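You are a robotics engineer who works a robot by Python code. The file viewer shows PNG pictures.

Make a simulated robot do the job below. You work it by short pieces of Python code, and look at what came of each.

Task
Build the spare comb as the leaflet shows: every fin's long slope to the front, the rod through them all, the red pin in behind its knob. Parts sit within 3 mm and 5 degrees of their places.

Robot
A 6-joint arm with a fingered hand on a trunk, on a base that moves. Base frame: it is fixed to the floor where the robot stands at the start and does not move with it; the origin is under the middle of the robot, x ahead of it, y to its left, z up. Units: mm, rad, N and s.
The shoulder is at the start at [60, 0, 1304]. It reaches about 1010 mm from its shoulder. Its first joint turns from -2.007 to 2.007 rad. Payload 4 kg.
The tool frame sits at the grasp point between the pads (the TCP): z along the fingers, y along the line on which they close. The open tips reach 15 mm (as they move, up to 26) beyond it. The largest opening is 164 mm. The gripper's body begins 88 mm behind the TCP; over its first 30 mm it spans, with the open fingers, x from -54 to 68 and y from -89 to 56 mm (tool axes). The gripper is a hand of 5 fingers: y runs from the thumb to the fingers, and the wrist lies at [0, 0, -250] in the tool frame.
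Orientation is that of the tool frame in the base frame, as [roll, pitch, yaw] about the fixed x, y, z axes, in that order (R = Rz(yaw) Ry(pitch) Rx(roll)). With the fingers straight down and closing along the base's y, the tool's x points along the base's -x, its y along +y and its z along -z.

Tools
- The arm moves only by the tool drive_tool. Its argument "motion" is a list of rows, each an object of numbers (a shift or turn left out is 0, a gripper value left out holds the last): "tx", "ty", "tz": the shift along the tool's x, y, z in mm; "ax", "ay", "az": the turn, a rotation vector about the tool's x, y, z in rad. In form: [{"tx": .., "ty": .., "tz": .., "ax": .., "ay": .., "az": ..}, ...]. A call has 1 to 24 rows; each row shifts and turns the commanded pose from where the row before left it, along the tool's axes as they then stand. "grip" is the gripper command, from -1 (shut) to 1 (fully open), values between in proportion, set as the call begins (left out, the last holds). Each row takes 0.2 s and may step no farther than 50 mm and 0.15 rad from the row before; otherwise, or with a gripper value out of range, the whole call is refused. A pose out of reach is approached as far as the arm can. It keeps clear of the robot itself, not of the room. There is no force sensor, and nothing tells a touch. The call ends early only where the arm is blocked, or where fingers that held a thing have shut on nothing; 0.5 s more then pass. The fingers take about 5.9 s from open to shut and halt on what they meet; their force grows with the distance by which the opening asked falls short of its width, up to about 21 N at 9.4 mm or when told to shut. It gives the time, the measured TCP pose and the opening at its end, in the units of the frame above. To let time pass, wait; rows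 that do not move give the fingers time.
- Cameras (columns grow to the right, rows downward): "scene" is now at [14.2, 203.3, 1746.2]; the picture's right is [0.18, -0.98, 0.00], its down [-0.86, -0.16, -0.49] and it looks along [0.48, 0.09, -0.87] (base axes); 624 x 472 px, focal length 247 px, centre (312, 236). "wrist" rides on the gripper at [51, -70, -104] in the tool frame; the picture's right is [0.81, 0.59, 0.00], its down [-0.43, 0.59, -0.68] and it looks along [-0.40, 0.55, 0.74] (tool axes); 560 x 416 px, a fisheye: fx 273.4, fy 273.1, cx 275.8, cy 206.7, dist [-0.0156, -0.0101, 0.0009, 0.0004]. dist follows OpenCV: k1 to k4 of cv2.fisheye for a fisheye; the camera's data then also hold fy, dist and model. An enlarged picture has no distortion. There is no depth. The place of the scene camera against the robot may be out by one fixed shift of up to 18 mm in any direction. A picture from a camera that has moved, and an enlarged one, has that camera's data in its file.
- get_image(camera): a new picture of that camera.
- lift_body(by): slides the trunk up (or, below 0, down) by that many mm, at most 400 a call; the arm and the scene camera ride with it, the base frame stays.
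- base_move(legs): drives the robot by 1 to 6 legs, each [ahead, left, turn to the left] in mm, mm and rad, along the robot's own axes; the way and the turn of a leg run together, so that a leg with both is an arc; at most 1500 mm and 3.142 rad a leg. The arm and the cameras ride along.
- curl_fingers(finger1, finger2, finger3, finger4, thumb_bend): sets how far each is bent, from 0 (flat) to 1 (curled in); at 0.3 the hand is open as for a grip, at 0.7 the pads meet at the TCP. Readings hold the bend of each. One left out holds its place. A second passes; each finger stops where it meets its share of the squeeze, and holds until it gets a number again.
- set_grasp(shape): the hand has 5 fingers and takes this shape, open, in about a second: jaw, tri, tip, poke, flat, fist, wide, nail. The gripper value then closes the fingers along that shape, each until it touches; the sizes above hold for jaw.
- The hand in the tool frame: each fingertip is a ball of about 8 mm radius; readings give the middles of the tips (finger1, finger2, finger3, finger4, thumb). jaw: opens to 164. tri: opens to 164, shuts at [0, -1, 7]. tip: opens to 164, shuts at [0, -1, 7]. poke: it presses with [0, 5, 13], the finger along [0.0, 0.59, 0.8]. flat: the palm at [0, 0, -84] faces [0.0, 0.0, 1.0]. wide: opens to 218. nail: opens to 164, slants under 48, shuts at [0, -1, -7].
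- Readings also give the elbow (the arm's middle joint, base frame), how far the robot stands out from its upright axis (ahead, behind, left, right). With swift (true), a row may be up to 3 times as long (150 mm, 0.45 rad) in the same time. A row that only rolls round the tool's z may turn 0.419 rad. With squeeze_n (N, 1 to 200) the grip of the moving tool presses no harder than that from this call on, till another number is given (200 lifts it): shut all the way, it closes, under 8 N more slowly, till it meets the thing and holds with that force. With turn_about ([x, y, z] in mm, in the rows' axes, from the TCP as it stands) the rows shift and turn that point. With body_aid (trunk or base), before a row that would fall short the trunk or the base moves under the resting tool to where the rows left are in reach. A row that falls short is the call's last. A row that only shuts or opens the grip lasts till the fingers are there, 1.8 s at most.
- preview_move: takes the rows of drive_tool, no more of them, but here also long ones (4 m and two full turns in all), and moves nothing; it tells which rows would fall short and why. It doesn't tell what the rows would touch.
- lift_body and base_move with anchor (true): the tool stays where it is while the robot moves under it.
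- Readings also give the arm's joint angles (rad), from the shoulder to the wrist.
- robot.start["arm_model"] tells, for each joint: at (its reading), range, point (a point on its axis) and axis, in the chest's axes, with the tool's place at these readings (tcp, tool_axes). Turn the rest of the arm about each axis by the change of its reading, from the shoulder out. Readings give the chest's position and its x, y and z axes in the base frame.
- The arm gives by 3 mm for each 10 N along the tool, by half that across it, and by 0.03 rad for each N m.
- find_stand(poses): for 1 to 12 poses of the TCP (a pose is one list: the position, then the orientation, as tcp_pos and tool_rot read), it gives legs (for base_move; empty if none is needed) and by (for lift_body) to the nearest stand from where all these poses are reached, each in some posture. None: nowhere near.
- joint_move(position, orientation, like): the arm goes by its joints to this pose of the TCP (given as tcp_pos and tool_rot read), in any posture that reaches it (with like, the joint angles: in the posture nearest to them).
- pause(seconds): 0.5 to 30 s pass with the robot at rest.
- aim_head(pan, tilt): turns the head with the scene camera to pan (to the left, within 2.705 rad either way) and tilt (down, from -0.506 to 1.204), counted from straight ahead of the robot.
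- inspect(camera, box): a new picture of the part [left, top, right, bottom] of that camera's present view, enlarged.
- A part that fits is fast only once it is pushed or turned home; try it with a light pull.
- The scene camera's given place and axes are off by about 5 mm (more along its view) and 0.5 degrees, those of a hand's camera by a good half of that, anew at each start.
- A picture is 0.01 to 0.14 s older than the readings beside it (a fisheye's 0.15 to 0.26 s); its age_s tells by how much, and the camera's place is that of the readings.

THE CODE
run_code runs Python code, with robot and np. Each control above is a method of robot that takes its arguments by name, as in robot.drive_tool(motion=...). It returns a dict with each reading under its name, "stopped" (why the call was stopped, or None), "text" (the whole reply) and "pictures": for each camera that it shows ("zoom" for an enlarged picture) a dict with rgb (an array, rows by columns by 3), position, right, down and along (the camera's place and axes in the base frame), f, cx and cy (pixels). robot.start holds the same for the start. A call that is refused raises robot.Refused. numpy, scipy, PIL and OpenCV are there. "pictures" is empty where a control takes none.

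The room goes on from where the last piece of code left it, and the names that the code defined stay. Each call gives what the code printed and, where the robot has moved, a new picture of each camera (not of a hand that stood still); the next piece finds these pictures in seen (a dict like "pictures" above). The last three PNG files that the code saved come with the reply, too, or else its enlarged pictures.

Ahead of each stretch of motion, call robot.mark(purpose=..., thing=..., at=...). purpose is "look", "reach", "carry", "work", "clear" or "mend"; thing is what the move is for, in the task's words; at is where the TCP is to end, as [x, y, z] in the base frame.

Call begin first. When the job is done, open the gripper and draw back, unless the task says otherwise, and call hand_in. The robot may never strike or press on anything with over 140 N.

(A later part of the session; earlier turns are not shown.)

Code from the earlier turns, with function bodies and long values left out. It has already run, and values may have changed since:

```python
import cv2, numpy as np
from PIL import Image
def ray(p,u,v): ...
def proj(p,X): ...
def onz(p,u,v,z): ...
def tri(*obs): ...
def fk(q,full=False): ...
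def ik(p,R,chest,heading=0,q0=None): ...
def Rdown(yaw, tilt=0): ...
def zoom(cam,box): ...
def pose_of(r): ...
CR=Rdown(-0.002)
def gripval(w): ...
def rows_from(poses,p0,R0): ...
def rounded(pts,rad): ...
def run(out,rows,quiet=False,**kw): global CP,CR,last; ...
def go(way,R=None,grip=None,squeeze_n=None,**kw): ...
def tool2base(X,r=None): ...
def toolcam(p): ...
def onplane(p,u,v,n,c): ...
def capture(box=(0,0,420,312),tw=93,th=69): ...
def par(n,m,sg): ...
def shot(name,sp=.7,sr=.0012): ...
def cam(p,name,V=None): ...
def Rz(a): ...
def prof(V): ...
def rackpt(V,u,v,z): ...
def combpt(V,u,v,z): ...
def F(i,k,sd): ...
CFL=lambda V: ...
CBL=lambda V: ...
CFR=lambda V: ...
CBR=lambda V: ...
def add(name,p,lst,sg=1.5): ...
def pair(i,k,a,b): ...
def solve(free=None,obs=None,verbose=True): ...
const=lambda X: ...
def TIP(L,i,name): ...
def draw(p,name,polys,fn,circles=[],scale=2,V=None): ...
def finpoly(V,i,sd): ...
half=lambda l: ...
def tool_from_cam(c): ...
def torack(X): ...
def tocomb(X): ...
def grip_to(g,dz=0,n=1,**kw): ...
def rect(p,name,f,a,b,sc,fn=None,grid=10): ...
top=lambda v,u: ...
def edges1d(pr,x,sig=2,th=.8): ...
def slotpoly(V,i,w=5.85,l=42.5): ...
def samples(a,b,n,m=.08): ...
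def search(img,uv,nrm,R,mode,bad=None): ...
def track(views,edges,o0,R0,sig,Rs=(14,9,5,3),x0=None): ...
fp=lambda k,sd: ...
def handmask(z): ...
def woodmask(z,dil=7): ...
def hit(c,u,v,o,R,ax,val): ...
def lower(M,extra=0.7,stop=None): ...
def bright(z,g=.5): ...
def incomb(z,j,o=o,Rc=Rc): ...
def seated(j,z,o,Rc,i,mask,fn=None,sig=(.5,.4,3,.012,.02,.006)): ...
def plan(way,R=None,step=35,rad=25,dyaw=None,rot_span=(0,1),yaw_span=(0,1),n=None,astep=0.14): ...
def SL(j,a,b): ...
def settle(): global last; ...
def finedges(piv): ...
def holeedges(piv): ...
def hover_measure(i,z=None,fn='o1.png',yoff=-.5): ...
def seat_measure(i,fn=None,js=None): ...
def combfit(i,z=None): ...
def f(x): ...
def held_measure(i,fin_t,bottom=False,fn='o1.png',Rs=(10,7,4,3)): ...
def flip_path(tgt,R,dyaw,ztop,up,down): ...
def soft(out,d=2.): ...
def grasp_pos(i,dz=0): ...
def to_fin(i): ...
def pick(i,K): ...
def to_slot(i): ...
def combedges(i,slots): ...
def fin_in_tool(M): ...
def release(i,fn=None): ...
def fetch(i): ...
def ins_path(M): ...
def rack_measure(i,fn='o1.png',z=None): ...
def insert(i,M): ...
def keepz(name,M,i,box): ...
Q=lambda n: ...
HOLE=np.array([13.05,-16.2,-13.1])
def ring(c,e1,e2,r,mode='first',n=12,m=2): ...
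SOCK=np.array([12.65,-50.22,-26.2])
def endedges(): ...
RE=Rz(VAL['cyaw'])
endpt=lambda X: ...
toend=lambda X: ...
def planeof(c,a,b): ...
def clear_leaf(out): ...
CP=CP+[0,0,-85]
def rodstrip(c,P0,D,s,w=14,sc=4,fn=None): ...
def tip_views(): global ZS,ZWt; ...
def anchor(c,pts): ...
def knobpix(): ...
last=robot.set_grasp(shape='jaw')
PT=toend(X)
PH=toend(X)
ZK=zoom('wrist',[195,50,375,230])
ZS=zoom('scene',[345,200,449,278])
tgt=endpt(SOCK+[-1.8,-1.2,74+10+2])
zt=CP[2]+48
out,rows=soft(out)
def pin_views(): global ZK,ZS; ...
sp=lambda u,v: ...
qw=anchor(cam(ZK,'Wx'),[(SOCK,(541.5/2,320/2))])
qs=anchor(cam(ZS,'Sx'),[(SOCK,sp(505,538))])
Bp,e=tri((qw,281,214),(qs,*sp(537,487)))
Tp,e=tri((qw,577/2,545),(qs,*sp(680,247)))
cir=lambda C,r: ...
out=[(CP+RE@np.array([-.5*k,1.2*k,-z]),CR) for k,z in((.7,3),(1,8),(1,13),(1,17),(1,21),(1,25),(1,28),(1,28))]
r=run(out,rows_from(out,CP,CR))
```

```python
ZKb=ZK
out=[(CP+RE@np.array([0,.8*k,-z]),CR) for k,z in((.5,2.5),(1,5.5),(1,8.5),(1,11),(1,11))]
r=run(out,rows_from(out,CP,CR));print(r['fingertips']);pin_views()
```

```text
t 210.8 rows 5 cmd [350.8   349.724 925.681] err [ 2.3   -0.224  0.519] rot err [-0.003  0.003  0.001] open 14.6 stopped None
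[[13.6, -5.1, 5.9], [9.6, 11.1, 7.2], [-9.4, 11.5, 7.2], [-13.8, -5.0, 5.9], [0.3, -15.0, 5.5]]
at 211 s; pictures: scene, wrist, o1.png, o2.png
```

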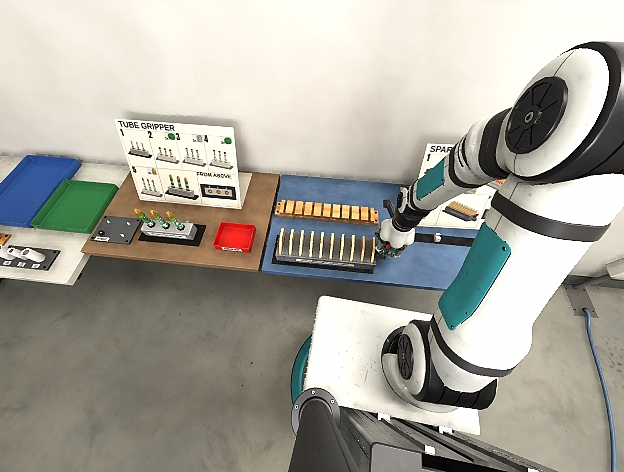

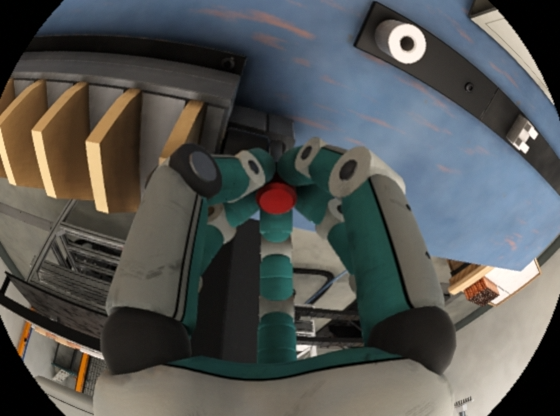

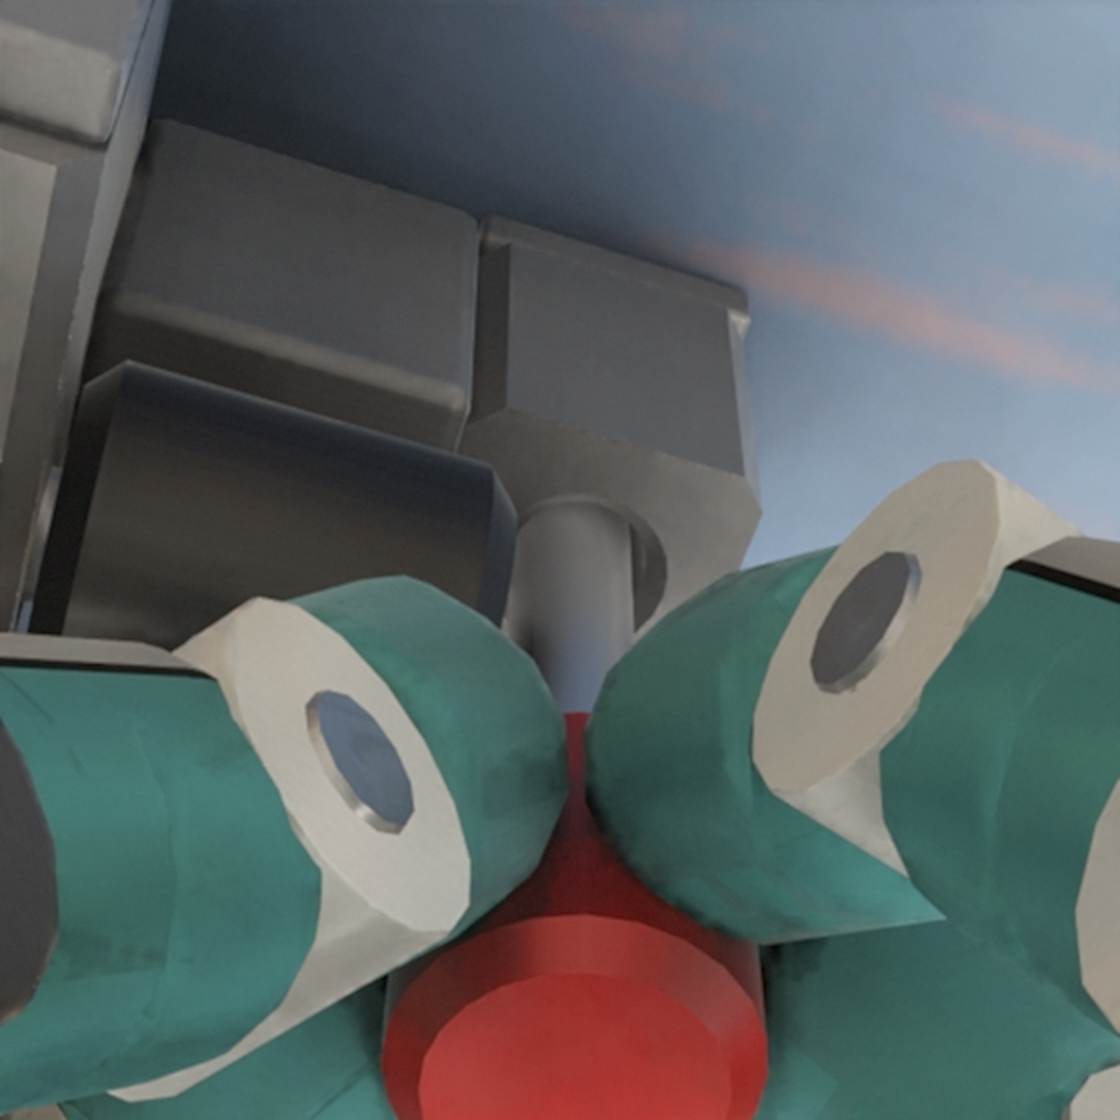

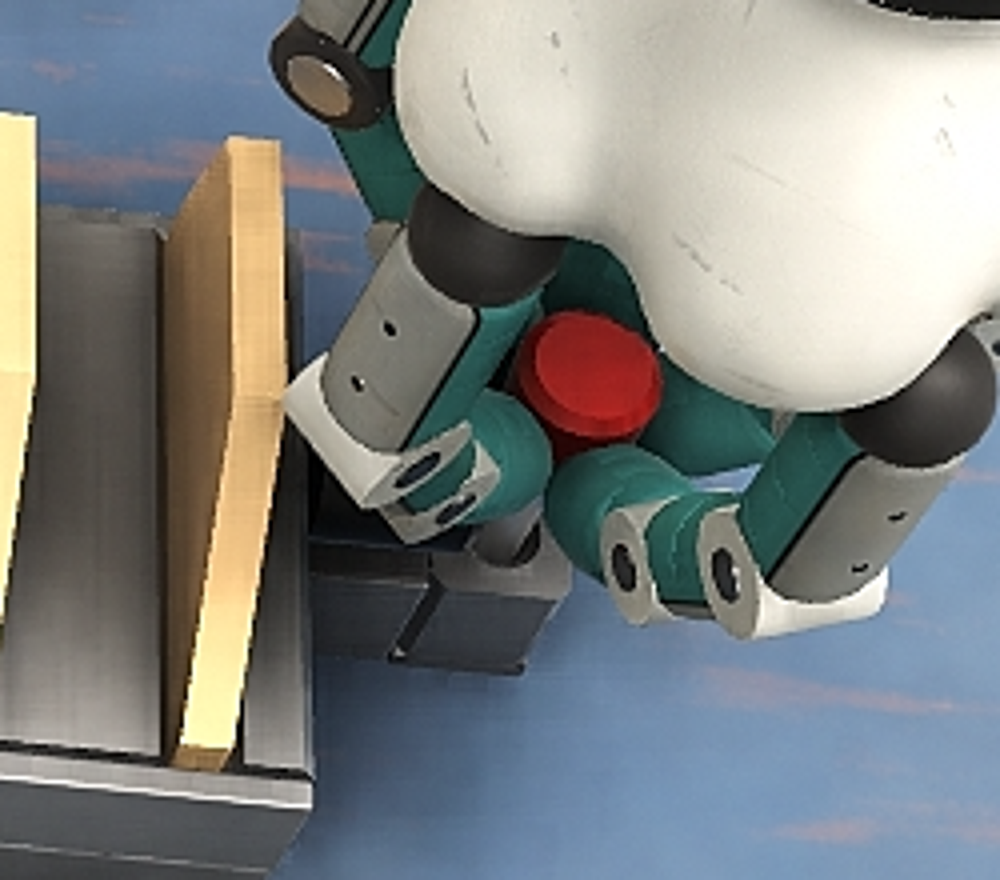

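```python
qw=anchor(cam(ZK,'Wx'),[(SOCK+[10,-8,0],(744/2,476/2)),(SOCK+[8,-10,0],(762/2,513/2)),(SOCK+[10,8,0],(507/2,407/2))]);qs=anchor(cam(ZS,'Sx'),[(SOCK,sp(505,538))])
print('block foot',onplane(qw,728/2,307/2,[1,0,0],SOCK[0]+10)-SOCK,onplane(qw,511/2,244/2,[1,0,0],SOCK[0]+10)-SOCK,'plate bottom',onplane(qw,745/2,288/2,[1,0,0],SOCK[0]+10)-SOCK)
Tp,e=tri((qw,577/2,546),(qs,*sp(586,367)));print('top',Tp-SOCK,e,'length from holder',PT[2]-PH[2])
print('knob',onz(qw,128/2,361/2,HOLE[2]-.8-5.6)-HOLE,onz(qw,491/2,467/2,HOLE[2]-.8-5.6)-HOLE)
ZH=zoom('wrist',[350,0,450,90])
```

```text
anchor [1.147 0.142 1.303] [ 0.442  0.633  0.497 -0.214 -0.903 -0.409]
anchor [0.656 0.956 0.066] [-0.228 -0.18 ]
block foot [ 10.     -8.07  -24.295] [ 10.      7.978 -23.577] plate bottom [ 10.     -9.578 -28.329]
top [ 1.474  1.381 52.282] [0.7, 0.7] length from holder 51.84500173376466
knob [ 8.87  -3.118 -6.4  ] [  8.847 -25.461  -6.4  ]
at 211 s; pictures: 313_zoom.png
```

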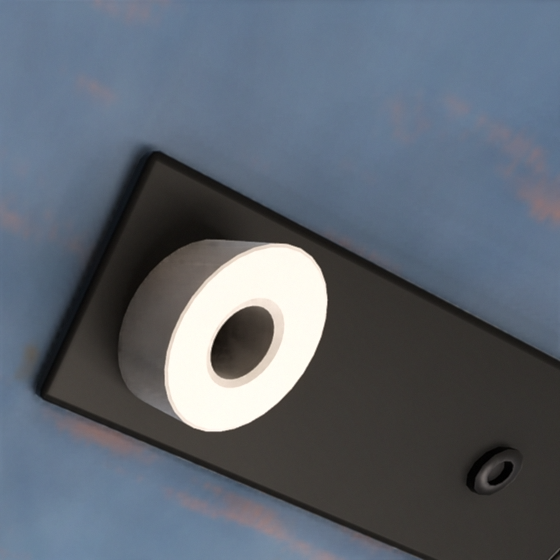

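```python
tgt=np.array([320,170,1030.])
robot.mark(purpose='clear',thing='red pin',at=tgt.tolist())
out=[(CP+RE@[-.8,-1,2],CR)]*2;run(out,rows_from(out,CP,CR),grip=gripval(29));print(last['fingertips'])
assert last['opening']>24
out,rows=plan([CP+[0,0,75],tgt],step=26,rad=45)
r=run(out,rows,grip=gripval(90))
Zf1=zoom('scene',[266,205,394,295]);Zf2=zoom('scene',[335,205,439,283]);Zf3=zoom('wrist',[20,60,200,200])
```

```text
t 211.7 rows 2 cmd [350.073 348.669 927.681] err [ 2.627 -0.269 -1.381] rot err [-0.003  0.003  0.001] open 20.8 stopped None
[[17.4, -5.7, 6.0], [11.1, 14.0, 6.7], [-9.7, 14.4, 7.1], [-16.9, -4.9, 6.0], [-0.4, -18.0, 6.3]]
Traceback (most recent call last):
  File "code91", line 5, in <module>
    assert last['opening']>24
           ^^^^^^^^^^^^^^^^^^
AssertionError
at 212 s; pictures: scene, wrist
```

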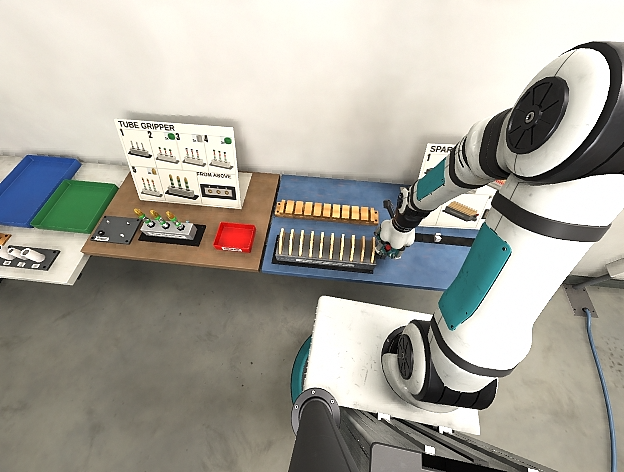

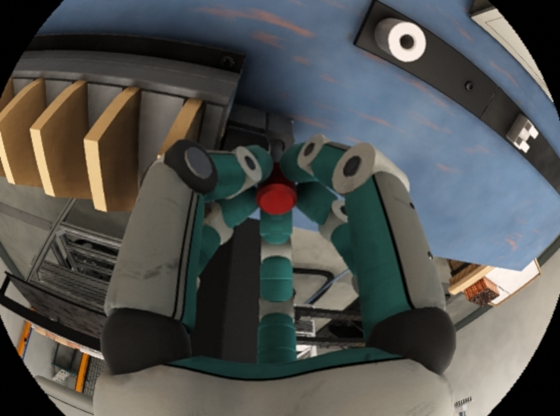

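```python
out,rows=plan([CP+[-.5,-1,78],tgt],step=26,rad=42)
out=[(CP+[-.5,-.5,2],CR)]+out
r=run(out,rows_from(out,CP,CR),grip=gripval(90))
Zf1=zoom('scene',[266,205,394,295]);Zf2=zoom('scene',[335,205,439,283]);Zf3=zoom('wrist',[20,40,200,180])
Image.fromarray(Zf1['rgb']).resize((1248,944),Image.BICUBIC).save('o1.png');Image.fromarray(Zf2['rgb'][160:380,170:420]).resize((1000,880),Image.BICUBIC).save('o2.png');Image.fromarray(Zf3['rgb']).resize((1120,1120),Image.BICUBIC).save('o3.png')
```

```text
t 215.2 rows 14 cmd [ 320.  170. 1030.] err [ 1.  -1.7 -1.5] rot err [-0.001  0.002  0.001] open 89.6 stopped None
at 215 s; pictures: scene, wrist, o1.png, o2.png, o3.png
```

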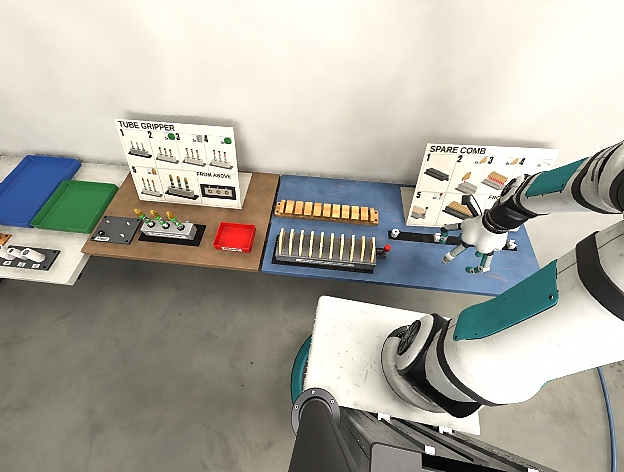

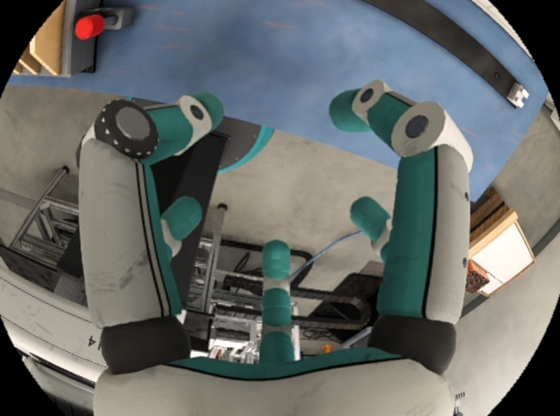

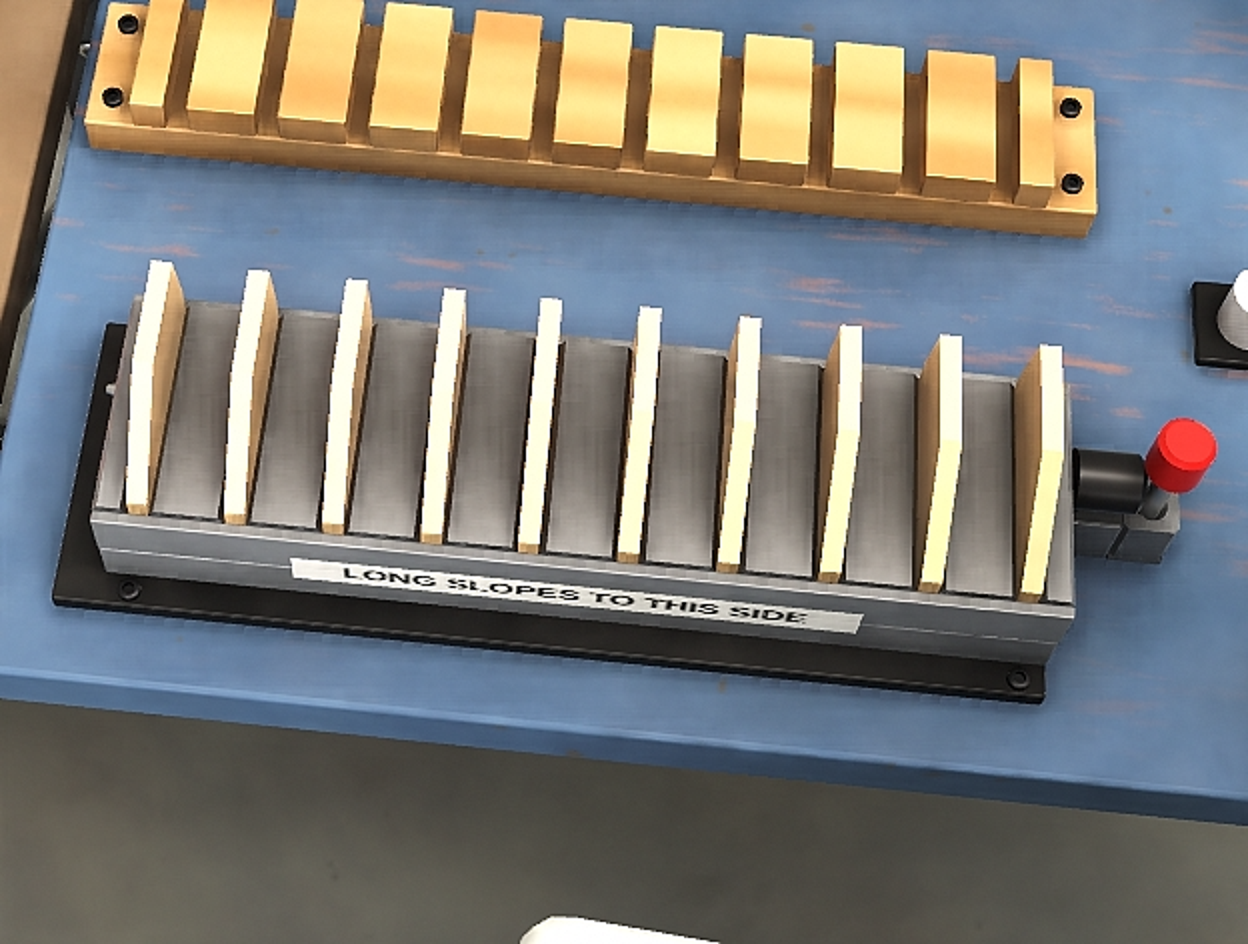

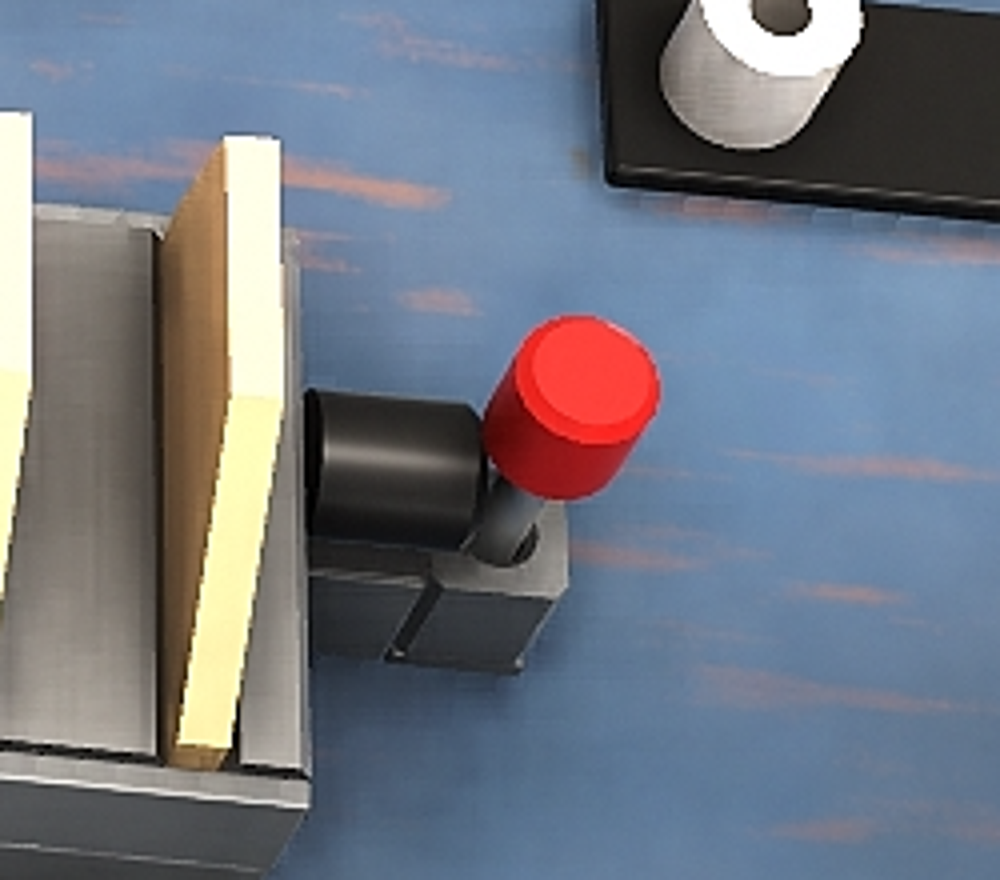

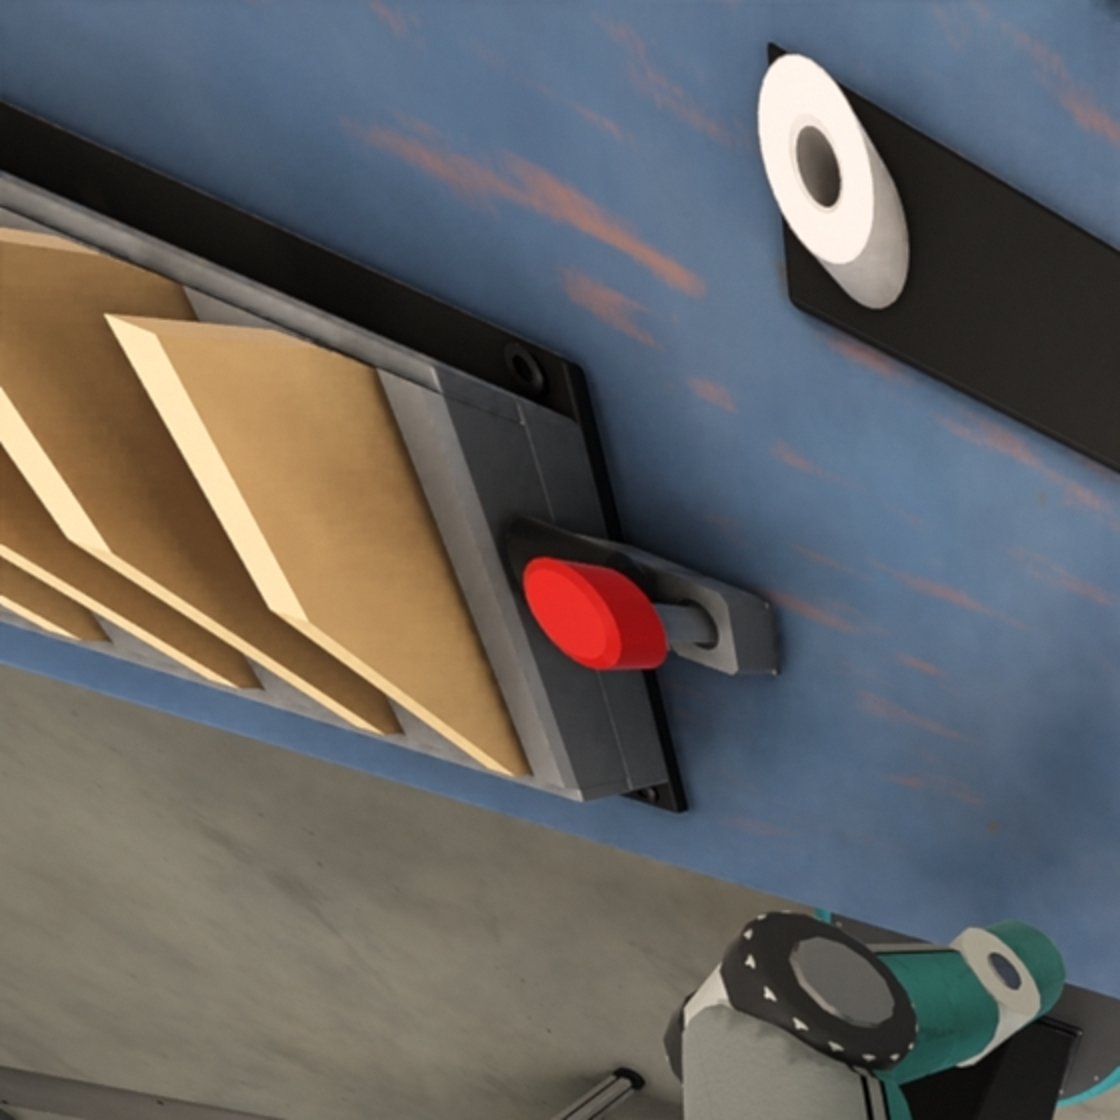

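```python
qw=anchor(cam(Zf3,'Wx'),[(SOCK,(701/2,624/2))]);qs=anchor(cam(Zf2,'Sx'),[(SOCK,sp(503,536))])
Tp,e=tri((qw,565/2,612/2),(qs,*sp(588,372)));d=Tp-SOCK;print('pin top',d,e,'lean deg',np.degrees(np.hypot(d[0],d[1])/(d[2]+12)))
q=anchor(cam(Zf1,'Sx'),[(SOCK,(1153/2,506/2))])
for u,v in[(160,261),(258,270),(356,280),(454,289),(551,298),(651,308),(751,317),(851,326),(951,336),(1052,346)]: print(onz(q,u/2,v/2,41),end=' ')
```

```text
anchor [0.588 2.305 1.268] [-0.577 -0.016]
anchor [0.531 0.94  0.009] [-0.228 -0.144]
pin top [ 0.202  1.37  52.114] [0.2, 0.2] lean deg 1.2374635463653205
anchor [ 0.011  0.775 -0.205] [-0.246  0.005]
[ 36.445 307.779  41.   ] [ 36.531 273.409  41.   ] [ 36.219 239.129  41.   ] [ 36.306 205.046  41.   ] [ 36.354 171.445  41.   ] [ 36.119 136.928  41.   ] [ 36.279 102.585  41.   ] [36.439 68.38  41.   ] [36.205 34.311 41.   ] [36.009  0.055 41.   ]
at 215 s; pictures: none, as the robot has not moved
```

Request:
hand_in()

```text
Handed in.
```

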